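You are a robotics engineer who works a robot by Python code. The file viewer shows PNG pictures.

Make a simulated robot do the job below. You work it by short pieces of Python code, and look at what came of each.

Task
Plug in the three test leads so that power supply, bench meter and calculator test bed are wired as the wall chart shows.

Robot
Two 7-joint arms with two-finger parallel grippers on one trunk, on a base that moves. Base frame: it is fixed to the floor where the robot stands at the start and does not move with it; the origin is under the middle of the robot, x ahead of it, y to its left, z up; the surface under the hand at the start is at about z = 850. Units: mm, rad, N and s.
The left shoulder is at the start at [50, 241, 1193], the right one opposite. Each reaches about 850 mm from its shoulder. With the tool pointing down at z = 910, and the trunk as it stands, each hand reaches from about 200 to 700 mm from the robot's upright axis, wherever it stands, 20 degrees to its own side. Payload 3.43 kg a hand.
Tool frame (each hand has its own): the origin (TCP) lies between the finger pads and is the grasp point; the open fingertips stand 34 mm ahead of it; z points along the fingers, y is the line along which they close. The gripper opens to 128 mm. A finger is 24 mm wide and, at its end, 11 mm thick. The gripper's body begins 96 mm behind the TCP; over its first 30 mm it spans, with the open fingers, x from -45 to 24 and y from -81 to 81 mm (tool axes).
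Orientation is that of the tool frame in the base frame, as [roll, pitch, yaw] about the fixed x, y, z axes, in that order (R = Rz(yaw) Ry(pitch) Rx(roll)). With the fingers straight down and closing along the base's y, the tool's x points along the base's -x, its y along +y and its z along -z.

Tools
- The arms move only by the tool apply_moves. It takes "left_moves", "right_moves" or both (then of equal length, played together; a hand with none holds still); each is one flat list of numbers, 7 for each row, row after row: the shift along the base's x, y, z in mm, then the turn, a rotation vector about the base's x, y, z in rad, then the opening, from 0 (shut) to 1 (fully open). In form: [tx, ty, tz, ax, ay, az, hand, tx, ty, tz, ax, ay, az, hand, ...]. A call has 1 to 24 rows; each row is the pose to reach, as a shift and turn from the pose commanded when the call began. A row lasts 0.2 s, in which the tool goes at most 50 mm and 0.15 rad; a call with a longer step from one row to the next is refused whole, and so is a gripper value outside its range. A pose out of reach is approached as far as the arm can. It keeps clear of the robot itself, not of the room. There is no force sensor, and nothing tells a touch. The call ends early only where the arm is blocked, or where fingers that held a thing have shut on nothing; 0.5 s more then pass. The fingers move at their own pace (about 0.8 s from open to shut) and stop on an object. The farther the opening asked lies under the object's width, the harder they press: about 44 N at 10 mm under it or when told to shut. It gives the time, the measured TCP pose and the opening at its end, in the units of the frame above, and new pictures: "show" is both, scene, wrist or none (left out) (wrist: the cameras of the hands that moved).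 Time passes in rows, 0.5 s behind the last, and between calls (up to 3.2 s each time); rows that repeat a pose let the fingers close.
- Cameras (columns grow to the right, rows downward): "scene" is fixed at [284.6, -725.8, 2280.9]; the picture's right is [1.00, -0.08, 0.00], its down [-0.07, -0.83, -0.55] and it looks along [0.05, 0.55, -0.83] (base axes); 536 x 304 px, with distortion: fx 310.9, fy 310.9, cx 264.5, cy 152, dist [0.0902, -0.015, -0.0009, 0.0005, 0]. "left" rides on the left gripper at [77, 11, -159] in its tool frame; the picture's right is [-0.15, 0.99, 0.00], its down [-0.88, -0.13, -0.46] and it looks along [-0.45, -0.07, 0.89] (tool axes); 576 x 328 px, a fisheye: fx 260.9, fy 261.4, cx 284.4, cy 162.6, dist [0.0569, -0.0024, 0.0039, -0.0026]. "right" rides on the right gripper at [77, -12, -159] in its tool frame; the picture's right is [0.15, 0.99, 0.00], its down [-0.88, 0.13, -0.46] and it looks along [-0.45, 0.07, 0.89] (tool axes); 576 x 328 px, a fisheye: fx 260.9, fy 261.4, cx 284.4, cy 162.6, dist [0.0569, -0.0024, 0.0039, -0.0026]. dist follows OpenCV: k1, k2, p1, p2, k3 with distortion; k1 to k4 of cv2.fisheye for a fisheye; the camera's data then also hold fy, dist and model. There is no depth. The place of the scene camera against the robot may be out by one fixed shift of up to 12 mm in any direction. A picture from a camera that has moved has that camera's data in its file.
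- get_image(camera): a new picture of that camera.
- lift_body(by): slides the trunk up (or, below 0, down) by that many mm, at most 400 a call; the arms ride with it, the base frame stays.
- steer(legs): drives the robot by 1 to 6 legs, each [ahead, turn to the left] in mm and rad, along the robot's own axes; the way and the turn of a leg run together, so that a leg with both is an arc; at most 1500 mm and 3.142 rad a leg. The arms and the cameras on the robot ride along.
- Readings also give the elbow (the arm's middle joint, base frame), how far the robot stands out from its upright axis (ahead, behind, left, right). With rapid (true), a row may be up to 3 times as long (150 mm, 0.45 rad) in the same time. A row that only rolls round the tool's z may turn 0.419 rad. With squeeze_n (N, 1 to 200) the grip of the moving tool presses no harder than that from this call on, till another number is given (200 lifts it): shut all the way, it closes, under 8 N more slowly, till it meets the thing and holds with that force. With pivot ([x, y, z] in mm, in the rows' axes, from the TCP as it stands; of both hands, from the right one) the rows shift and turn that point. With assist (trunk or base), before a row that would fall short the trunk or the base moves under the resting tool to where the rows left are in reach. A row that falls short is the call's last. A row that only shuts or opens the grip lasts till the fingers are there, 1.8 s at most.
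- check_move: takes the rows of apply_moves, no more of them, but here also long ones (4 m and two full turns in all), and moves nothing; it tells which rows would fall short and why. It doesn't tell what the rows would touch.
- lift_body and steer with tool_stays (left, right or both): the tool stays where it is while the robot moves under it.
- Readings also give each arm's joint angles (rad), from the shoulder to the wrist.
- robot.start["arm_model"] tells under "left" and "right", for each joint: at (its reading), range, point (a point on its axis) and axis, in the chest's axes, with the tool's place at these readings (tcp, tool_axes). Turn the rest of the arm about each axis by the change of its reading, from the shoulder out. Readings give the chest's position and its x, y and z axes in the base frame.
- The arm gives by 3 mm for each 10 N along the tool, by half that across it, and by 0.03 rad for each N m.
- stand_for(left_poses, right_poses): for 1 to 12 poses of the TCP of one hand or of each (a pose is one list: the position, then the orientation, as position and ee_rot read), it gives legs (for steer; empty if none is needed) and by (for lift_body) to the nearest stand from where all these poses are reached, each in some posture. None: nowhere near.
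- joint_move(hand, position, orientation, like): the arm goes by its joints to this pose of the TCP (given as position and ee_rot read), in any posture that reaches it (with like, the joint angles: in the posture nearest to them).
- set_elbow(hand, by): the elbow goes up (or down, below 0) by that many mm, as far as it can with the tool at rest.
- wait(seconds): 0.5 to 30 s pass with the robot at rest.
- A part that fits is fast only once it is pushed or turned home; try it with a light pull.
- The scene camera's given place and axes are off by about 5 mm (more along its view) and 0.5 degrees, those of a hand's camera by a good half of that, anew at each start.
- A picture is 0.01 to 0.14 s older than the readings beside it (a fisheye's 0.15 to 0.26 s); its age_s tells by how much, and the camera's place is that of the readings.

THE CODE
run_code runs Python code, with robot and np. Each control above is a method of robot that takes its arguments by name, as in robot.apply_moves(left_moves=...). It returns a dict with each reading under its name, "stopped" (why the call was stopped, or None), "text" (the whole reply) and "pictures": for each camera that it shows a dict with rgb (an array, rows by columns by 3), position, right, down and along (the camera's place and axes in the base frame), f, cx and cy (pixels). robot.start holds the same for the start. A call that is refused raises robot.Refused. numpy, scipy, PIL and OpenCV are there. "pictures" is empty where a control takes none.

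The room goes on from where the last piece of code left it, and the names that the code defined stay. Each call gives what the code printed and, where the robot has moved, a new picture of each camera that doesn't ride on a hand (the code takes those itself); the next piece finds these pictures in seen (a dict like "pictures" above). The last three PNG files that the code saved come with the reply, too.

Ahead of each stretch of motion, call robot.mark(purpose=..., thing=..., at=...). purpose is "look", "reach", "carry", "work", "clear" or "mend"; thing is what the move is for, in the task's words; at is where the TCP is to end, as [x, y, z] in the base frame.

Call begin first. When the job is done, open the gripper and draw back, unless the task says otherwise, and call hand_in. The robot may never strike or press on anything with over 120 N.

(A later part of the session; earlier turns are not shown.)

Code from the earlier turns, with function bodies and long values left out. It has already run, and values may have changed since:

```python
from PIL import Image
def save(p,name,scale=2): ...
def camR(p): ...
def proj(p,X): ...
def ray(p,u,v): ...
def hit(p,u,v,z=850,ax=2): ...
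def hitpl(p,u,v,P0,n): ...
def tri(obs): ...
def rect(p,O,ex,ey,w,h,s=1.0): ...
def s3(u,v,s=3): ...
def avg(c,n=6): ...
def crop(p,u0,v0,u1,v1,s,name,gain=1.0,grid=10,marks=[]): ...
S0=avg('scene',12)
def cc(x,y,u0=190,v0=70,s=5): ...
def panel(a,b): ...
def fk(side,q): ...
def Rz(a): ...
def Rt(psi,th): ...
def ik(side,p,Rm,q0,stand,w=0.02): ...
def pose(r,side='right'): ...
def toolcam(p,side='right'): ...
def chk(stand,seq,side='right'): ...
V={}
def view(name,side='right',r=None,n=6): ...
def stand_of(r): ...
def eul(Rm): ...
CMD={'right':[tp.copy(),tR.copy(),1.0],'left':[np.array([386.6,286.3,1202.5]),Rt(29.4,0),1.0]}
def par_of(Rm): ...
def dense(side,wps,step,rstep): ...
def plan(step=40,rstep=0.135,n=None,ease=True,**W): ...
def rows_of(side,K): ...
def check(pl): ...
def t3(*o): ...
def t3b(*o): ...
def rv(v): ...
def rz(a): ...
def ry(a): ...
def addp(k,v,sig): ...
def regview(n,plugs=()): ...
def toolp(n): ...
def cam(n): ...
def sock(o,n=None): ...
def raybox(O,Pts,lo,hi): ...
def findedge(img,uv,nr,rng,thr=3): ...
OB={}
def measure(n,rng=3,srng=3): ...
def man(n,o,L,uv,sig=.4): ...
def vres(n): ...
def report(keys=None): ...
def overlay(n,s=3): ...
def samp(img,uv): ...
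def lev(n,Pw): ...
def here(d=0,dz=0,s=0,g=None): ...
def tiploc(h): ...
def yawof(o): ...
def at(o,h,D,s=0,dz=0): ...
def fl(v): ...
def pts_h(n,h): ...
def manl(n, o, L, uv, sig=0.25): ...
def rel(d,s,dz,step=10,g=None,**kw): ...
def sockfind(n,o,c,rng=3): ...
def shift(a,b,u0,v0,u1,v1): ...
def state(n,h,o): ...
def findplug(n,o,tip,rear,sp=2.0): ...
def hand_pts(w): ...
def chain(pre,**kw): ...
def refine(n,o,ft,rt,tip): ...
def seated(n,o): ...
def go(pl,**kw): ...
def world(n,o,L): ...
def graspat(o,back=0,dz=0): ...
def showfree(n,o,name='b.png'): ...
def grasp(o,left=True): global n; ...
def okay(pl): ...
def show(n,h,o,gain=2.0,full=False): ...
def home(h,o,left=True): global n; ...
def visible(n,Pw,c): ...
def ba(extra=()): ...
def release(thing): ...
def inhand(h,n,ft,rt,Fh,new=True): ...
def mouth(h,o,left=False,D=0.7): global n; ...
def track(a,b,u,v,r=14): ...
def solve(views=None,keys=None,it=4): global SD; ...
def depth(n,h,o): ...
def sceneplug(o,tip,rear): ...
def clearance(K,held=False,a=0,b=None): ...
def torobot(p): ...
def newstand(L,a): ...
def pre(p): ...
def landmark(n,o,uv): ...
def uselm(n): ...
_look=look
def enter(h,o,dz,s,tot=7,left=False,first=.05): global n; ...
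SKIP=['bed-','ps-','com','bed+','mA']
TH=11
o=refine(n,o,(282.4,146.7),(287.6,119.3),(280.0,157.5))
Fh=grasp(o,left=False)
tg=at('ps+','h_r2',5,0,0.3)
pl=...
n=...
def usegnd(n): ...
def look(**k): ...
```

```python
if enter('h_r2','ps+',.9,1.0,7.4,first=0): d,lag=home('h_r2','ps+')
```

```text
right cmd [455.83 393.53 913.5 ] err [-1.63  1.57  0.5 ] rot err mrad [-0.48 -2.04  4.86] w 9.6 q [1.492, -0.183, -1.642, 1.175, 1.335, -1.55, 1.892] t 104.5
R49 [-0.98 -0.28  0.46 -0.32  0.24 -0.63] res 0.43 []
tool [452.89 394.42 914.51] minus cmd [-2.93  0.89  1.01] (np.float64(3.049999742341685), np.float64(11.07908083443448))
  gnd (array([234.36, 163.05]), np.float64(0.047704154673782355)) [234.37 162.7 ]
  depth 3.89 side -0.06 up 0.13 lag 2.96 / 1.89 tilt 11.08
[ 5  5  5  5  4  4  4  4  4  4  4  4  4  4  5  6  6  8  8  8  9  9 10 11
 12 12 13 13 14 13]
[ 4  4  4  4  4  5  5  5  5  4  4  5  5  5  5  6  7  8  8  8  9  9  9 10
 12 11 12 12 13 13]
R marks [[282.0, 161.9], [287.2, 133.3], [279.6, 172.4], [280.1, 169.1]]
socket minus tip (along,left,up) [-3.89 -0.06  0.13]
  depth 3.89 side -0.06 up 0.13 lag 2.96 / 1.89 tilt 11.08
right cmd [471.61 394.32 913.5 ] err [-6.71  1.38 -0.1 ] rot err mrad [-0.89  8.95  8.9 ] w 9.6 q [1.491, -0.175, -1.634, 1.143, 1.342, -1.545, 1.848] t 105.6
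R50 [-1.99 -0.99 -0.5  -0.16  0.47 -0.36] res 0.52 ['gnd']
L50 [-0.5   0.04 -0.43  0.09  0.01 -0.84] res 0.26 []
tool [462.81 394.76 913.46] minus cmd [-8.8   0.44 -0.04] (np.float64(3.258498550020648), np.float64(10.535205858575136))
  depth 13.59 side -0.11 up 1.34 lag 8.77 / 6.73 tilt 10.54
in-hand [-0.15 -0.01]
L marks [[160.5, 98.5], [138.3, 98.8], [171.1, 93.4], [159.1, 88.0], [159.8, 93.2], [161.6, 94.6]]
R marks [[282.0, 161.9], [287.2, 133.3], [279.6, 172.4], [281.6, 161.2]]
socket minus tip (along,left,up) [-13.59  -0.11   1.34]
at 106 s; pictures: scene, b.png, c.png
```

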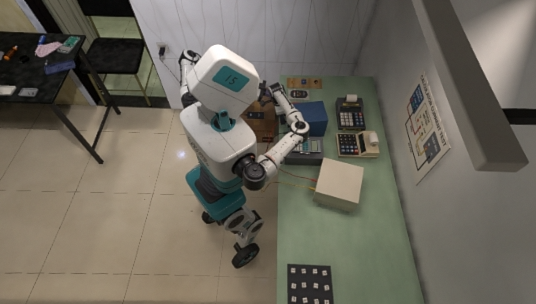

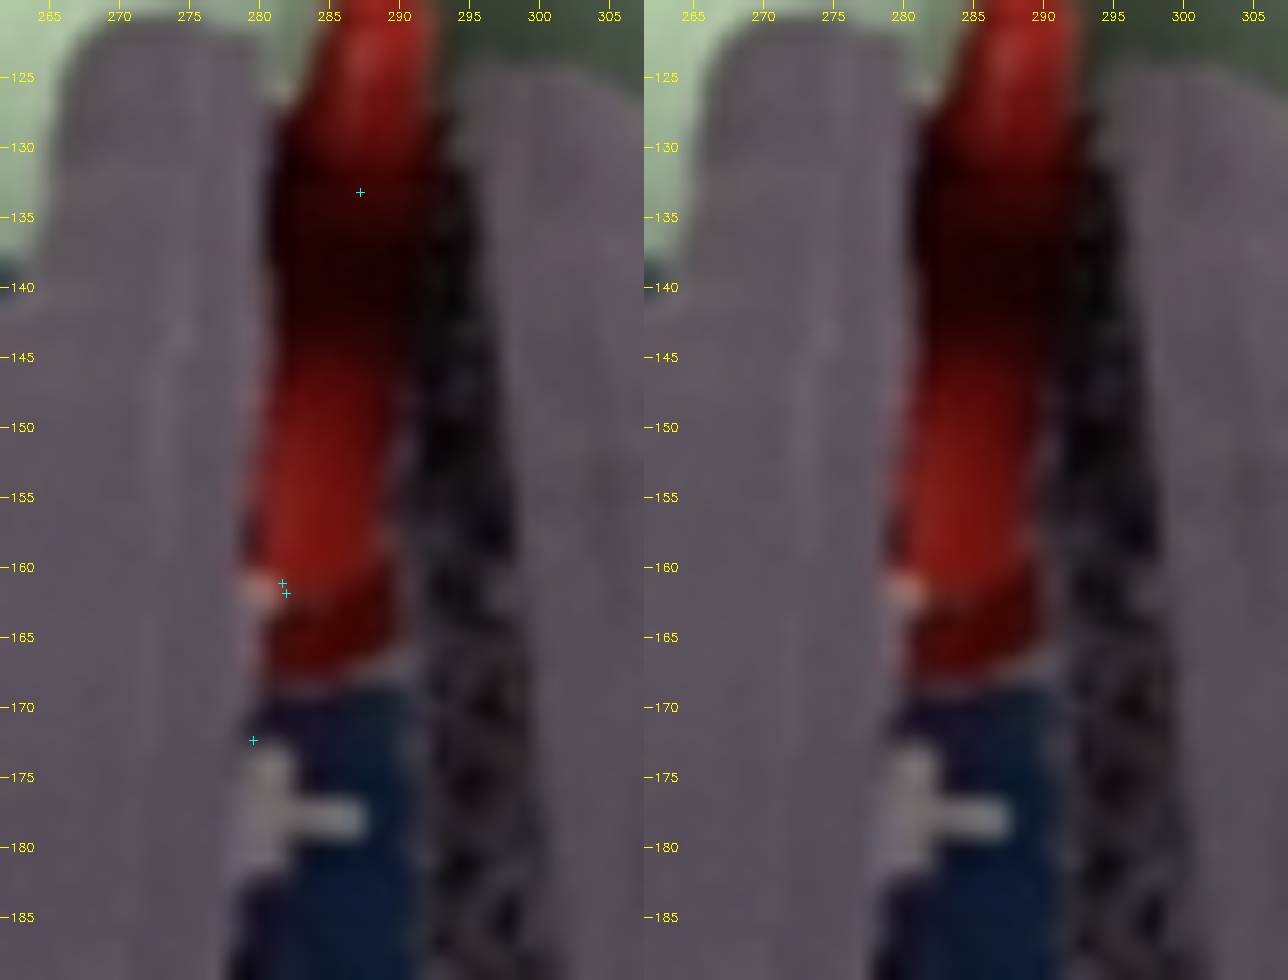

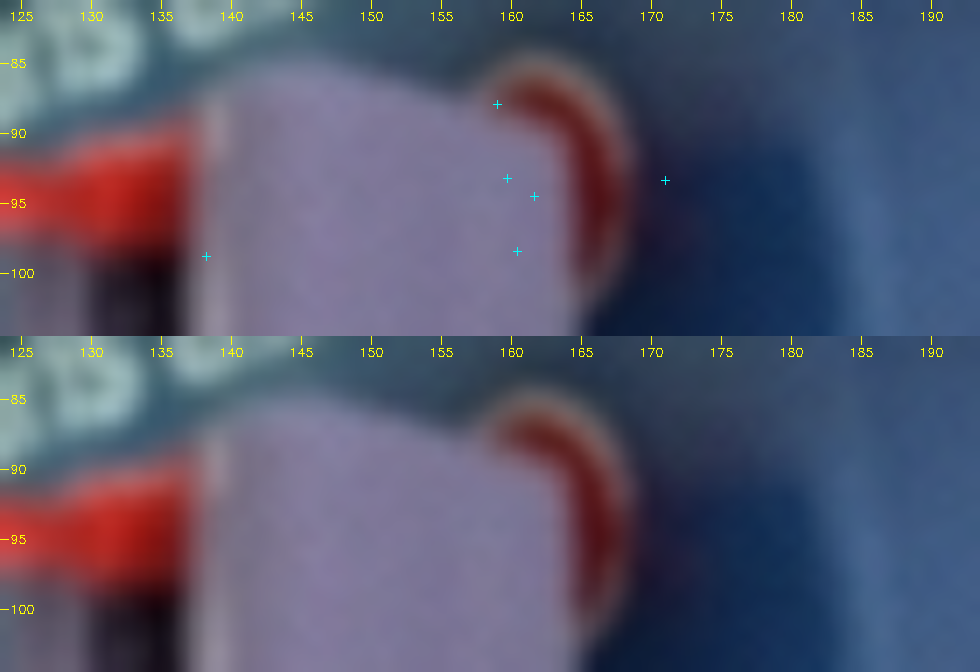

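```python
last=robot.wait(seconds=0.5);print(last['right_position'],last['right_ee_rot'])
n=look(skip=tuple(SKIP)+('ps+',));depth(n,'h_r2','ps+');show(n,'h_r2','ps+',2.5)
print('PS in left cam',shift('L48','L'+n[1:],172,45,260,125),'mouse',shift('L48','L'+n[1:],270,20,440,70))
crop(V['L'+n[1:]],60,50,240,230,6,'a.png',2.2,10);
```

```text
[464.9, 395.8, 913.4] [3.142, 0.183, -3.083]
R51 [ 0.29 -0.67  0.96 -0.37  0.17 -0.29] res 0.61 ['gnd']
L51 [-0.16  0.34  0.04 -0.12 -0.04 -0.63] res 0.3 []
tool [465.13 395.16 914.92] minus cmd [-6.48  0.85  1.41] (np.float64(3.2529990868891847), np.float64(10.54617561710389))
  depth 15.94 side -0.39 up -0.12 lag 6.43 / 6.68 tilt 10.55
L marks [[162.6, 100.0], [140.7, 100.4], [173.0, 94.9], [161.1, 89.5], [161.9, 94.7], [161.6, 94.6]]
R marks [[282.0, 161.9], [287.2, 133.3], [279.6, 172.4], [281.8, 157.9]]
socket minus tip (along,left,up) [-15.94  -0.39  -0.12]
PS in left cam [ 0.94 -0.6 ] mouse [-0.1  -0.39]
at 106 s; pictures: scene, b.png, c.png, a.png
```

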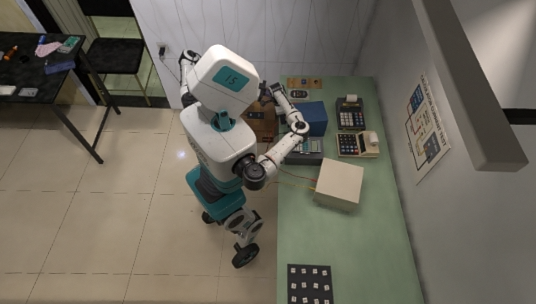

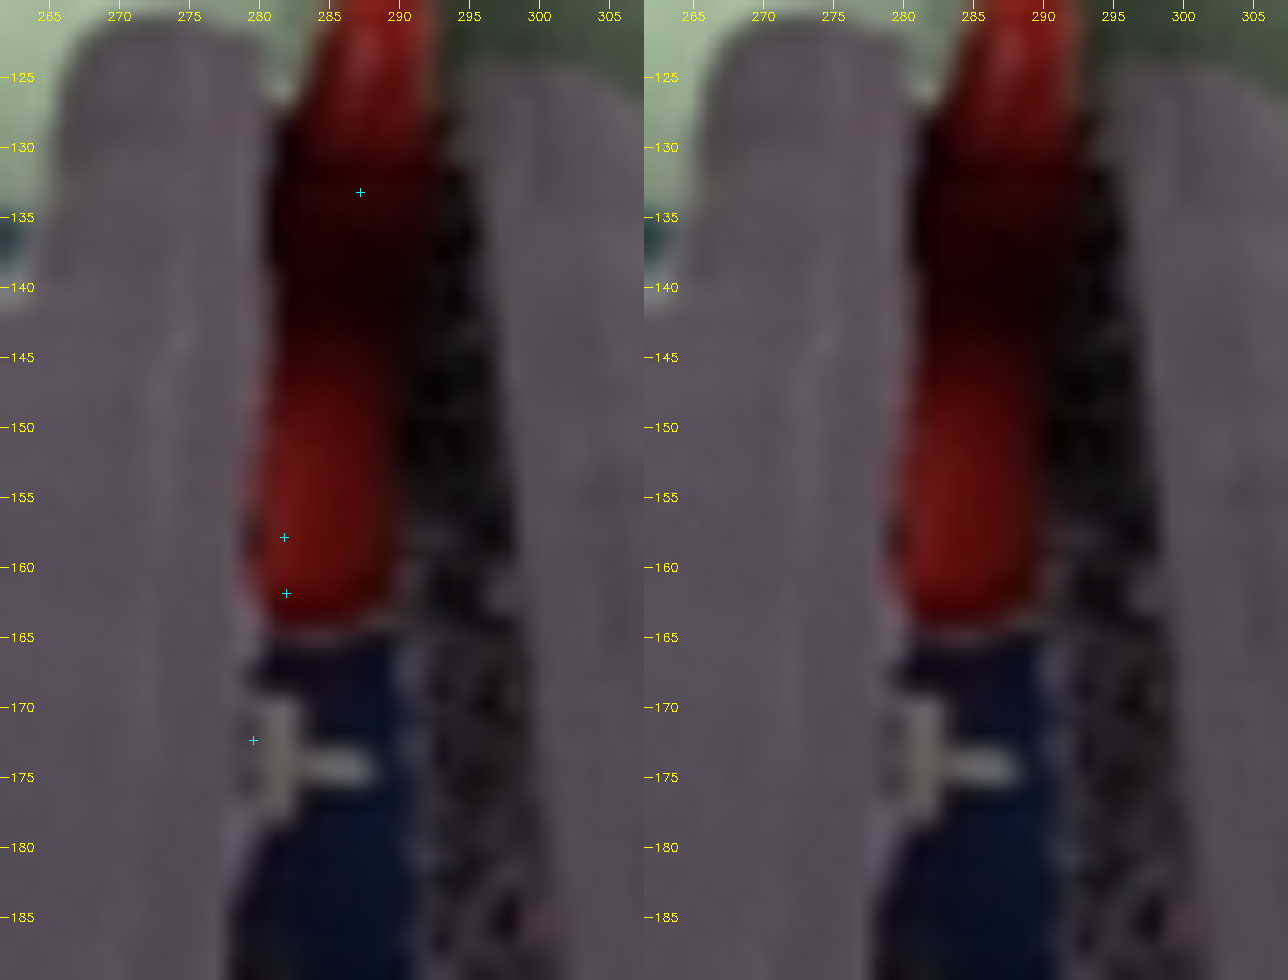

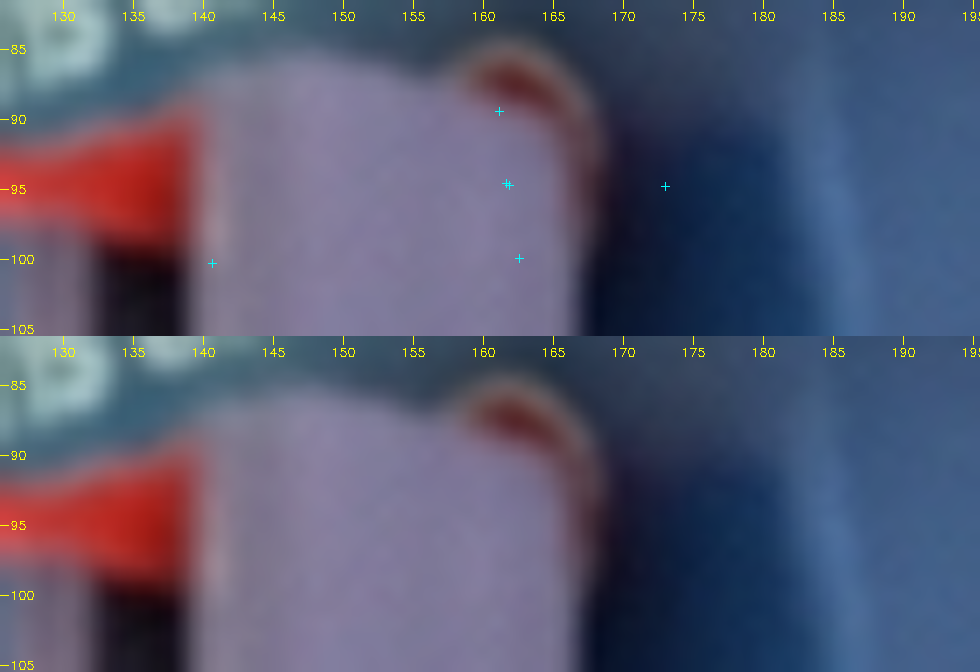

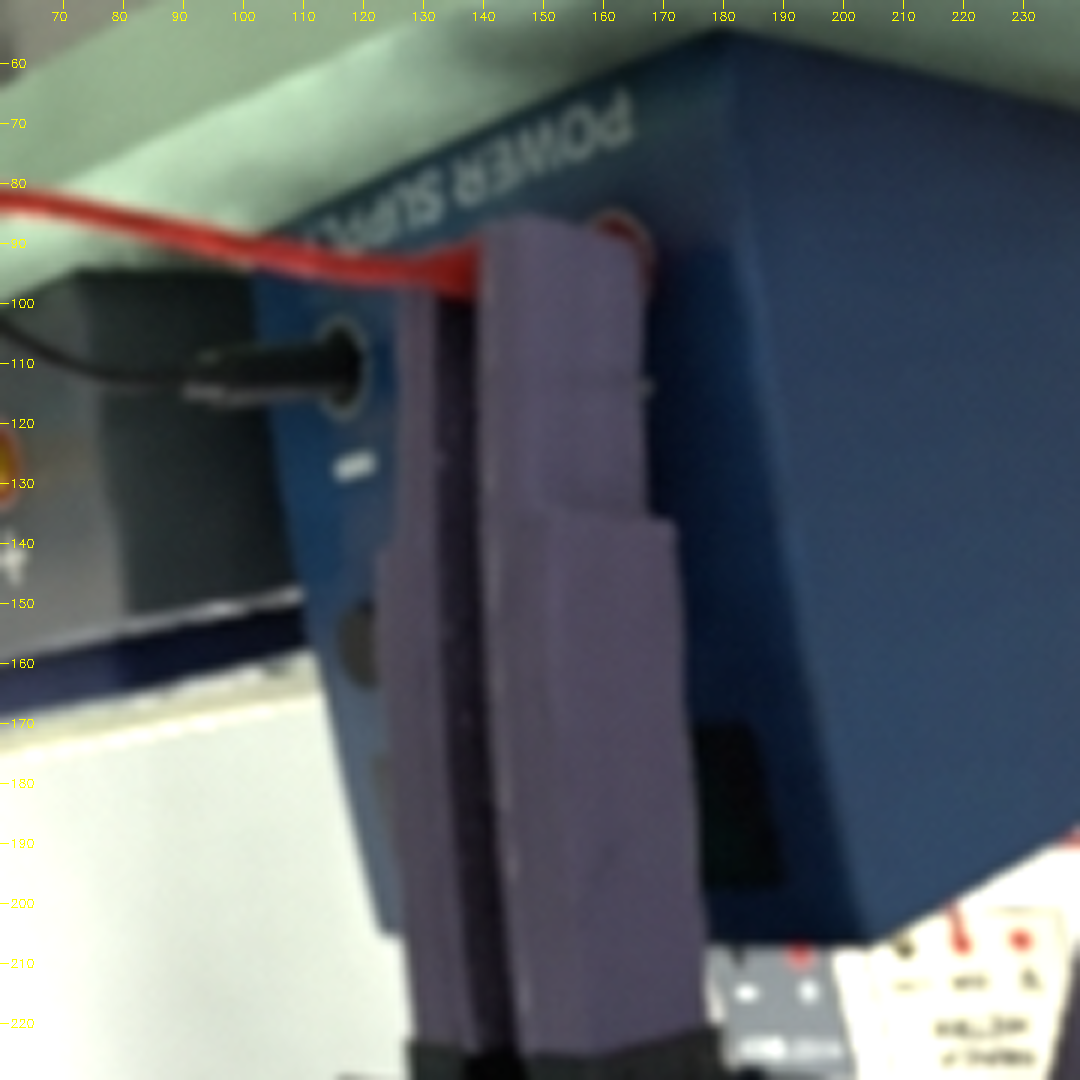

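```python
x0=V[n]['t0'].copy()
go({'right':np.array([here(-4),here(-8.8)])})
n=look(skip=tuple(SKIP)+('ps+',),left=False);depth(n,'h_r2','ps+');print(V[n]['t0']-x0)
SKIP.append('ps+')
CMD['right'][2]=.17
plR=chain([here(-10,8),here(-24,30)],step=30,right=[([425,385,985],3,TH,.3),([405,325,1045],3,TH,1.0)])
CMD['right'][2]=0
plL=plan(n=len(plR['right']),left=[([410,540,972],-14.5,66,0.15),([360,560,1005],-14.5,56,1.0)])
pl={'right':plR['right'],'left':plL['left']};print(pl);clearance(pl['right'],False,2);okay(pl)
```

```text
right cmd [462.82 393.88 913.5 ] err [ 1.68  0.42 -0.3 ] rot err mrad [  4.09 -10.82   4.68] w 9.6 q [1.491, -0.173, -1.639, 1.164, 1.325, -1.546, 1.871] t 106.9
R52 [-0.73 -0.04  0.61 -0.53  0.37 -0.37] res 0.59 ['gnd']
tool [464.72 394.9  914.51] minus cmd [1.9  1.02 1.  ] (np.float64(3.131028207394118), np.float64(11.568888413142098))
  depth 16.05 side -0.20 up -0.47 lag -1.95 / -2.68 tilt 11.57
[ 0.61 -0.9  -0.06]
{'right': array([[ 452.83,  393.38,  921.5 ,    2.84,   11.  ,    0.17],
       [ 438.85,  392.69,  943.5 ,    2.84,   11.  ,    0.17],
       [ 434.62,  391.84,  956.17,    2.9 ,   11.  ,    0.19],
       [ 426.34,  386.26,  980.99,    3.  ,   11.  ,    0.28],
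       [ 418.65,  375.33, 1004.05,    3.  ,   11.  ,    0.43],
       [ 412.26,  357.83, 1023.2 ,    3.  ,   11.  ,    0.63],
       [ 407.14,  336.55, 1038.58,    3.  ,   11.  ,    0.87],
       [ 405.  ,  325.  , 1045.  ,    3.  ,   11.  ,    1.  ]]), 'left': array([[ 450.36,  522.81,  956.39,  -14.51,   71.17,    0.  ],
       [ 435.49,  529.24,  961.25,  -14.51,   69.51,    0.04],
       [ 420.88,  535.46,  967.06,  -14.5 ,   67.6 ,    0.1 ],
       [ 406.52,  541.43,  973.7 ,  -14.5 ,   65.46,    0.17],
       [ 392.59,  547.13,  981.42,  -14.5 ,   63.05,    0.32],
       [ 379.18,  552.51,  990.19,  -14.5 ,   60.39,    0.56],
       [ 366.27,  557.58,  999.87,  -14.5 ,   57.51,    0.84],
       [ 360.  ,  560.  , 1005.  ,  -14.5 ,   56.  ,    1.  ]])}
clearance {'met': (268.4, [405.0, 325.0, 1045.0]), 'bed': (83.6, [411.2, 353.6, 1026.3]), 'ps': (34.1, [438.9, 392.7, 943.5]), 'bed-': (138.3, [405.0, 325.0, 1045.0]), 'ps-': (54.0, [438.9, 392.7, 943.5]), 'com': (306.9, [405.0, 325.0, 1045.0]), 'bed+': (115.8, [409.2, 345.1, 1032.4]), 'mA': (274.8, [405.0, 325.0, 1045.0]), 'ps+': (18.0, [438.9, 392.7, 943.5])}
every row is in reach
at 107 s; pictures: scene
```

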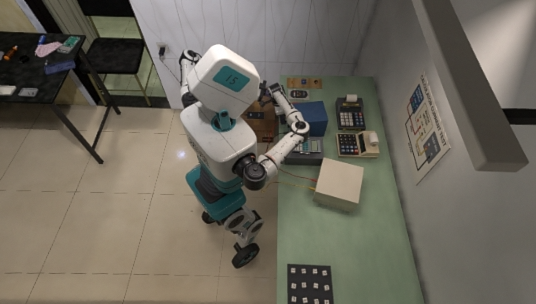

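```python
robot.mark(purpose='clear',thing='red test lead, second plug',at=[405,325,1045])
go({'right':np.array([here(1.5,0,0,0.17)]*2)});assert last['right_width']>17
go(pl)
n=_look(skip=tuple(SKIP));save(V[n],'a.png',3);save(V['L'+n[1:]],'b.png',2)
Sc=avg('scene');Image.fromarray(np.hstack([crop(s_,250,70,410,304,4,None,1.3,0) for s_ in(S0,Sc)])).save('c.png')
```

```text
right cmd [464.32 393.95 913.5 ] err [-0.02 -0.45 -0.9 ] rot err mrad [-3.42 -2.19 -0.72] w 21.4 q [1.487, -0.176, -1.637, 1.152, 1.332, -1.55, 1.869] t 107.7
right cmd [ 405.  325. 1045.] err [-0.3  0.2 -1.6] rot err mrad [-3.2  -6.19  1.54] w 127.5 q [1.751, -0.049, -1.489, 1.576, 1.587, -1.751, 2.136] t 109.8
left cmd [ 360.  560. 1005.] err [ 1.8  1.  -2.2] rot err mrad [-2.69  2.12 -1.15] w 128.1 q [2.349, 1.515, -2.576, 1.998, -0.965, 0.494, 2.334] t 109.8
R53 [ 0.76  2.76 -0.79  2.07  0.13  1.27] res 0.21 ['gnd']
L53 [ 0.43 -0.65  1.52  0.43 -0.43 -1.08] res 0.38 ['gnd']
tool [ 405.85  328.45 1043.93] minus cmd [ 0.85  3.45 -1.07] (np.float64(3.203200938834564), np.float64(11.277601275058107))
at 110 s; pictures: scene, a.png, b.png, c.png
```

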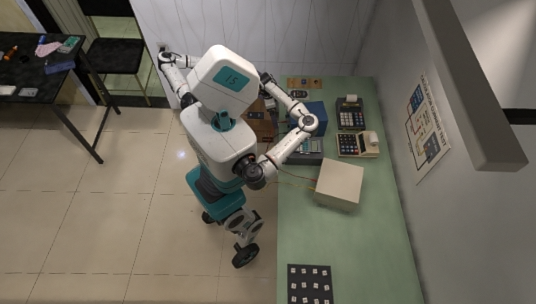

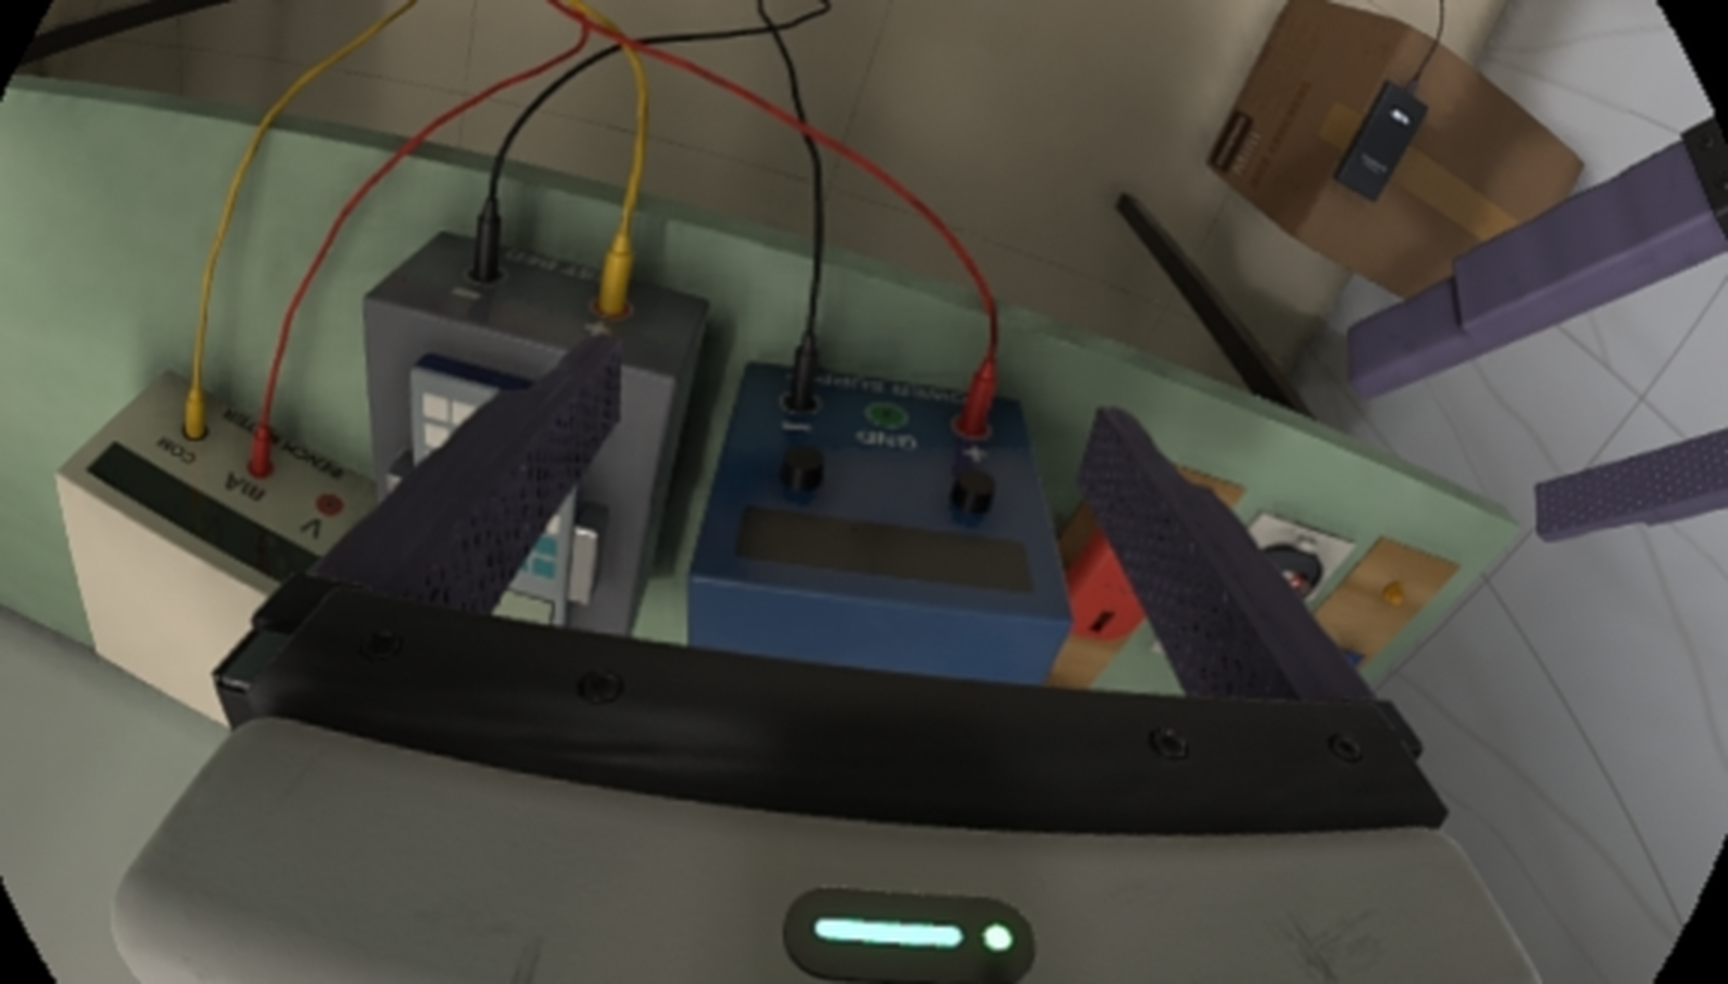

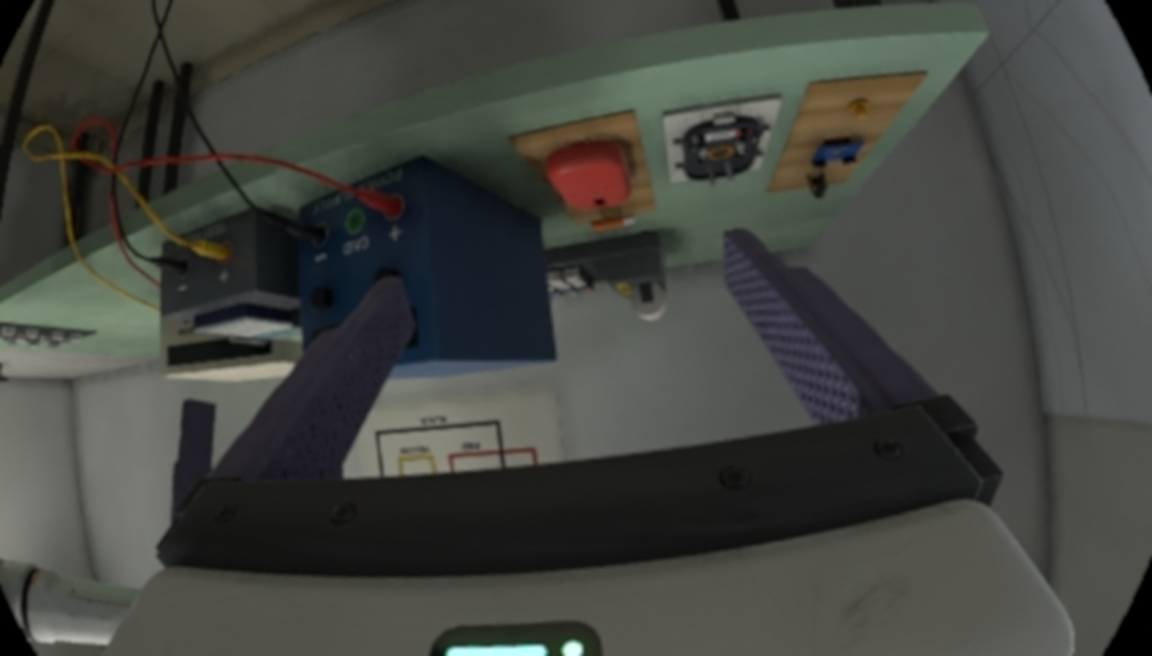

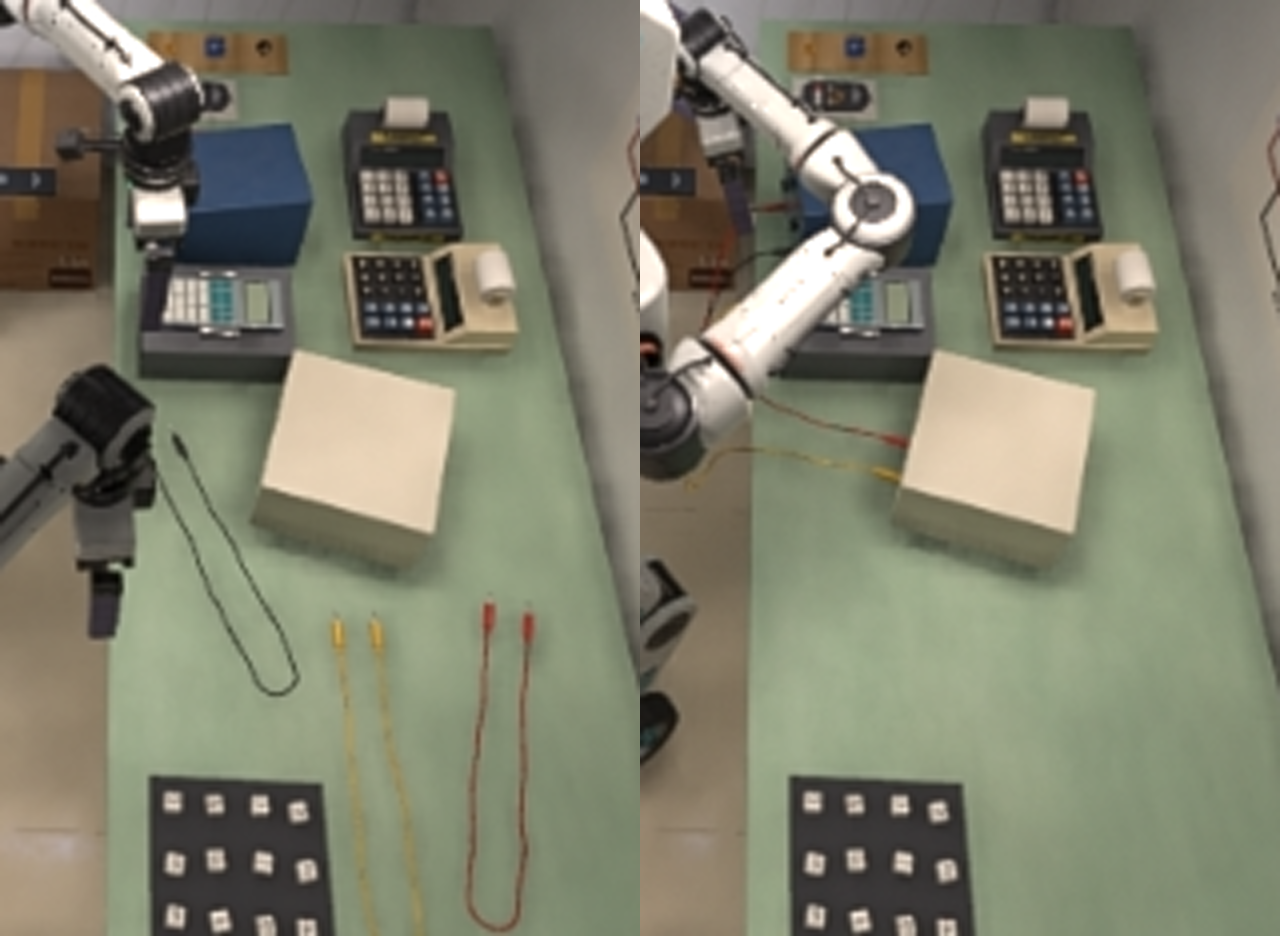

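```python
last=robot.wait(seconds=0.5);n=_look(skip=tuple(SKIP),left=False)
T1=[];T2=[]
for o in ['com','mA','bed-','bed+','ps-','ps+']:
    mk=seated(n,o);u,v=mk.mean(0).astype(int)
    T1.append(crop(V[n],u-11,v-18,u+11,v+18,12,None,2.2,0,mk));T2.append(crop(V[n],u-11,v-18,u+11,v+18,12,None,2.2,0))
Image.fromarray(np.vstack([np.hstack(T1),np.hstack(T2)])).save('a.png')
```

```text
R54 [ 0.11 -0.07  0.69  0.09  0.27 -1.1 ] res 0.44 []
tool [ 404.87  325.98 1045.59] minus cmd [-0.13  0.98  0.59] (np.float64(3.105272328990288), np.float64(11.222216058909414))
at 110 s; pictures: scene, a.png
```

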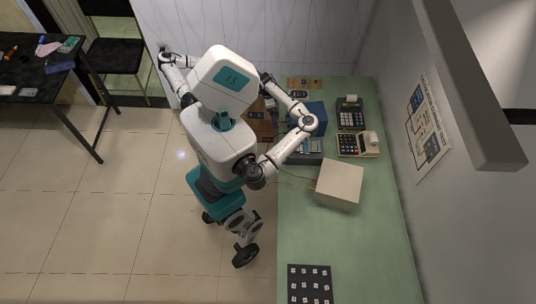

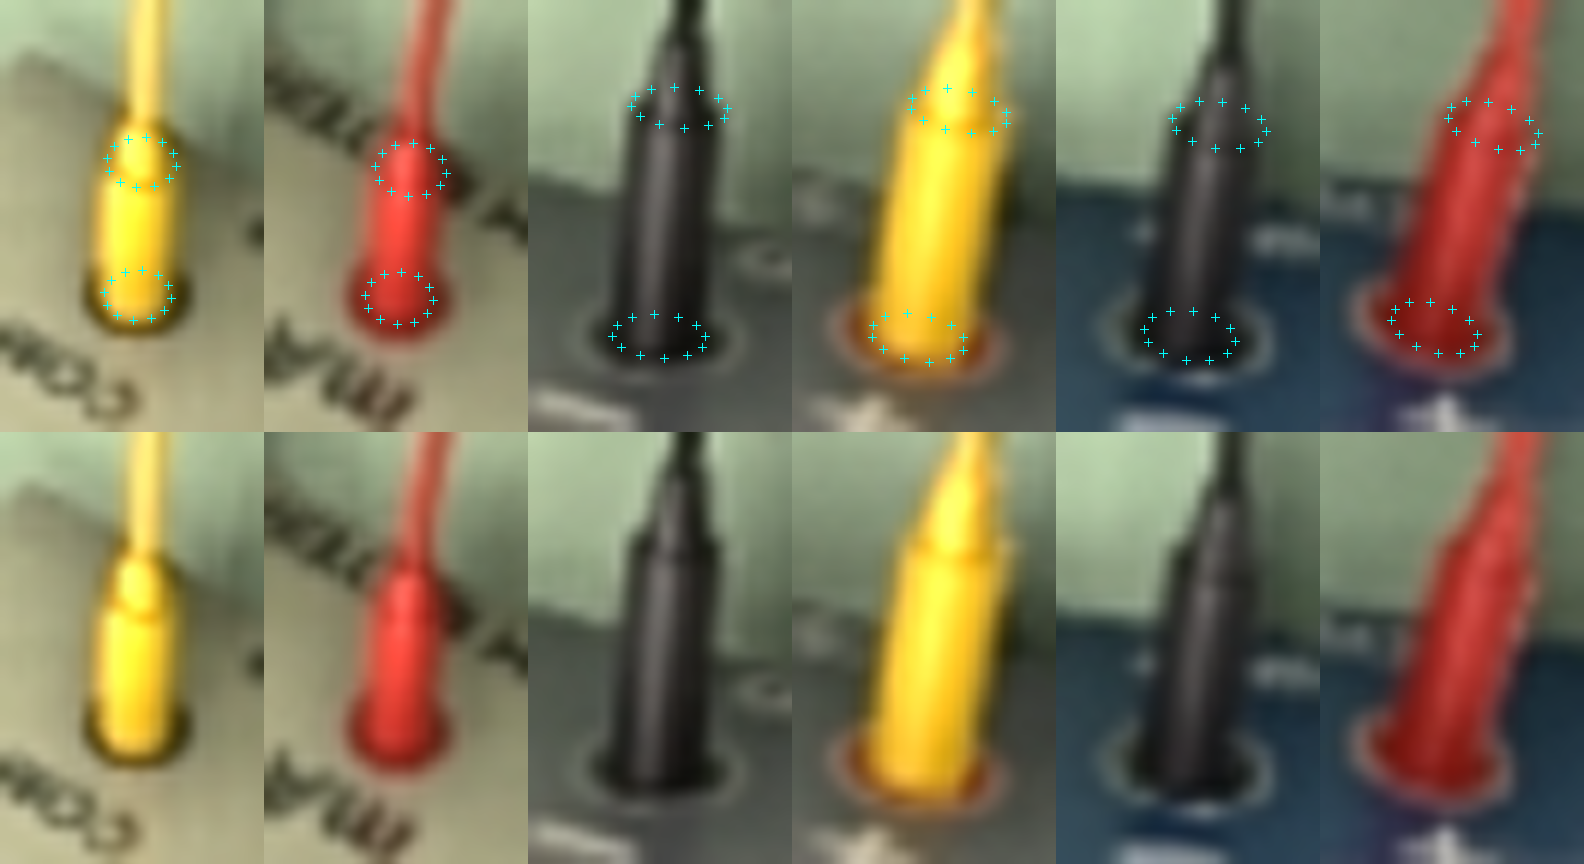

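Request:
hand_in()

```text
Handed in.
```

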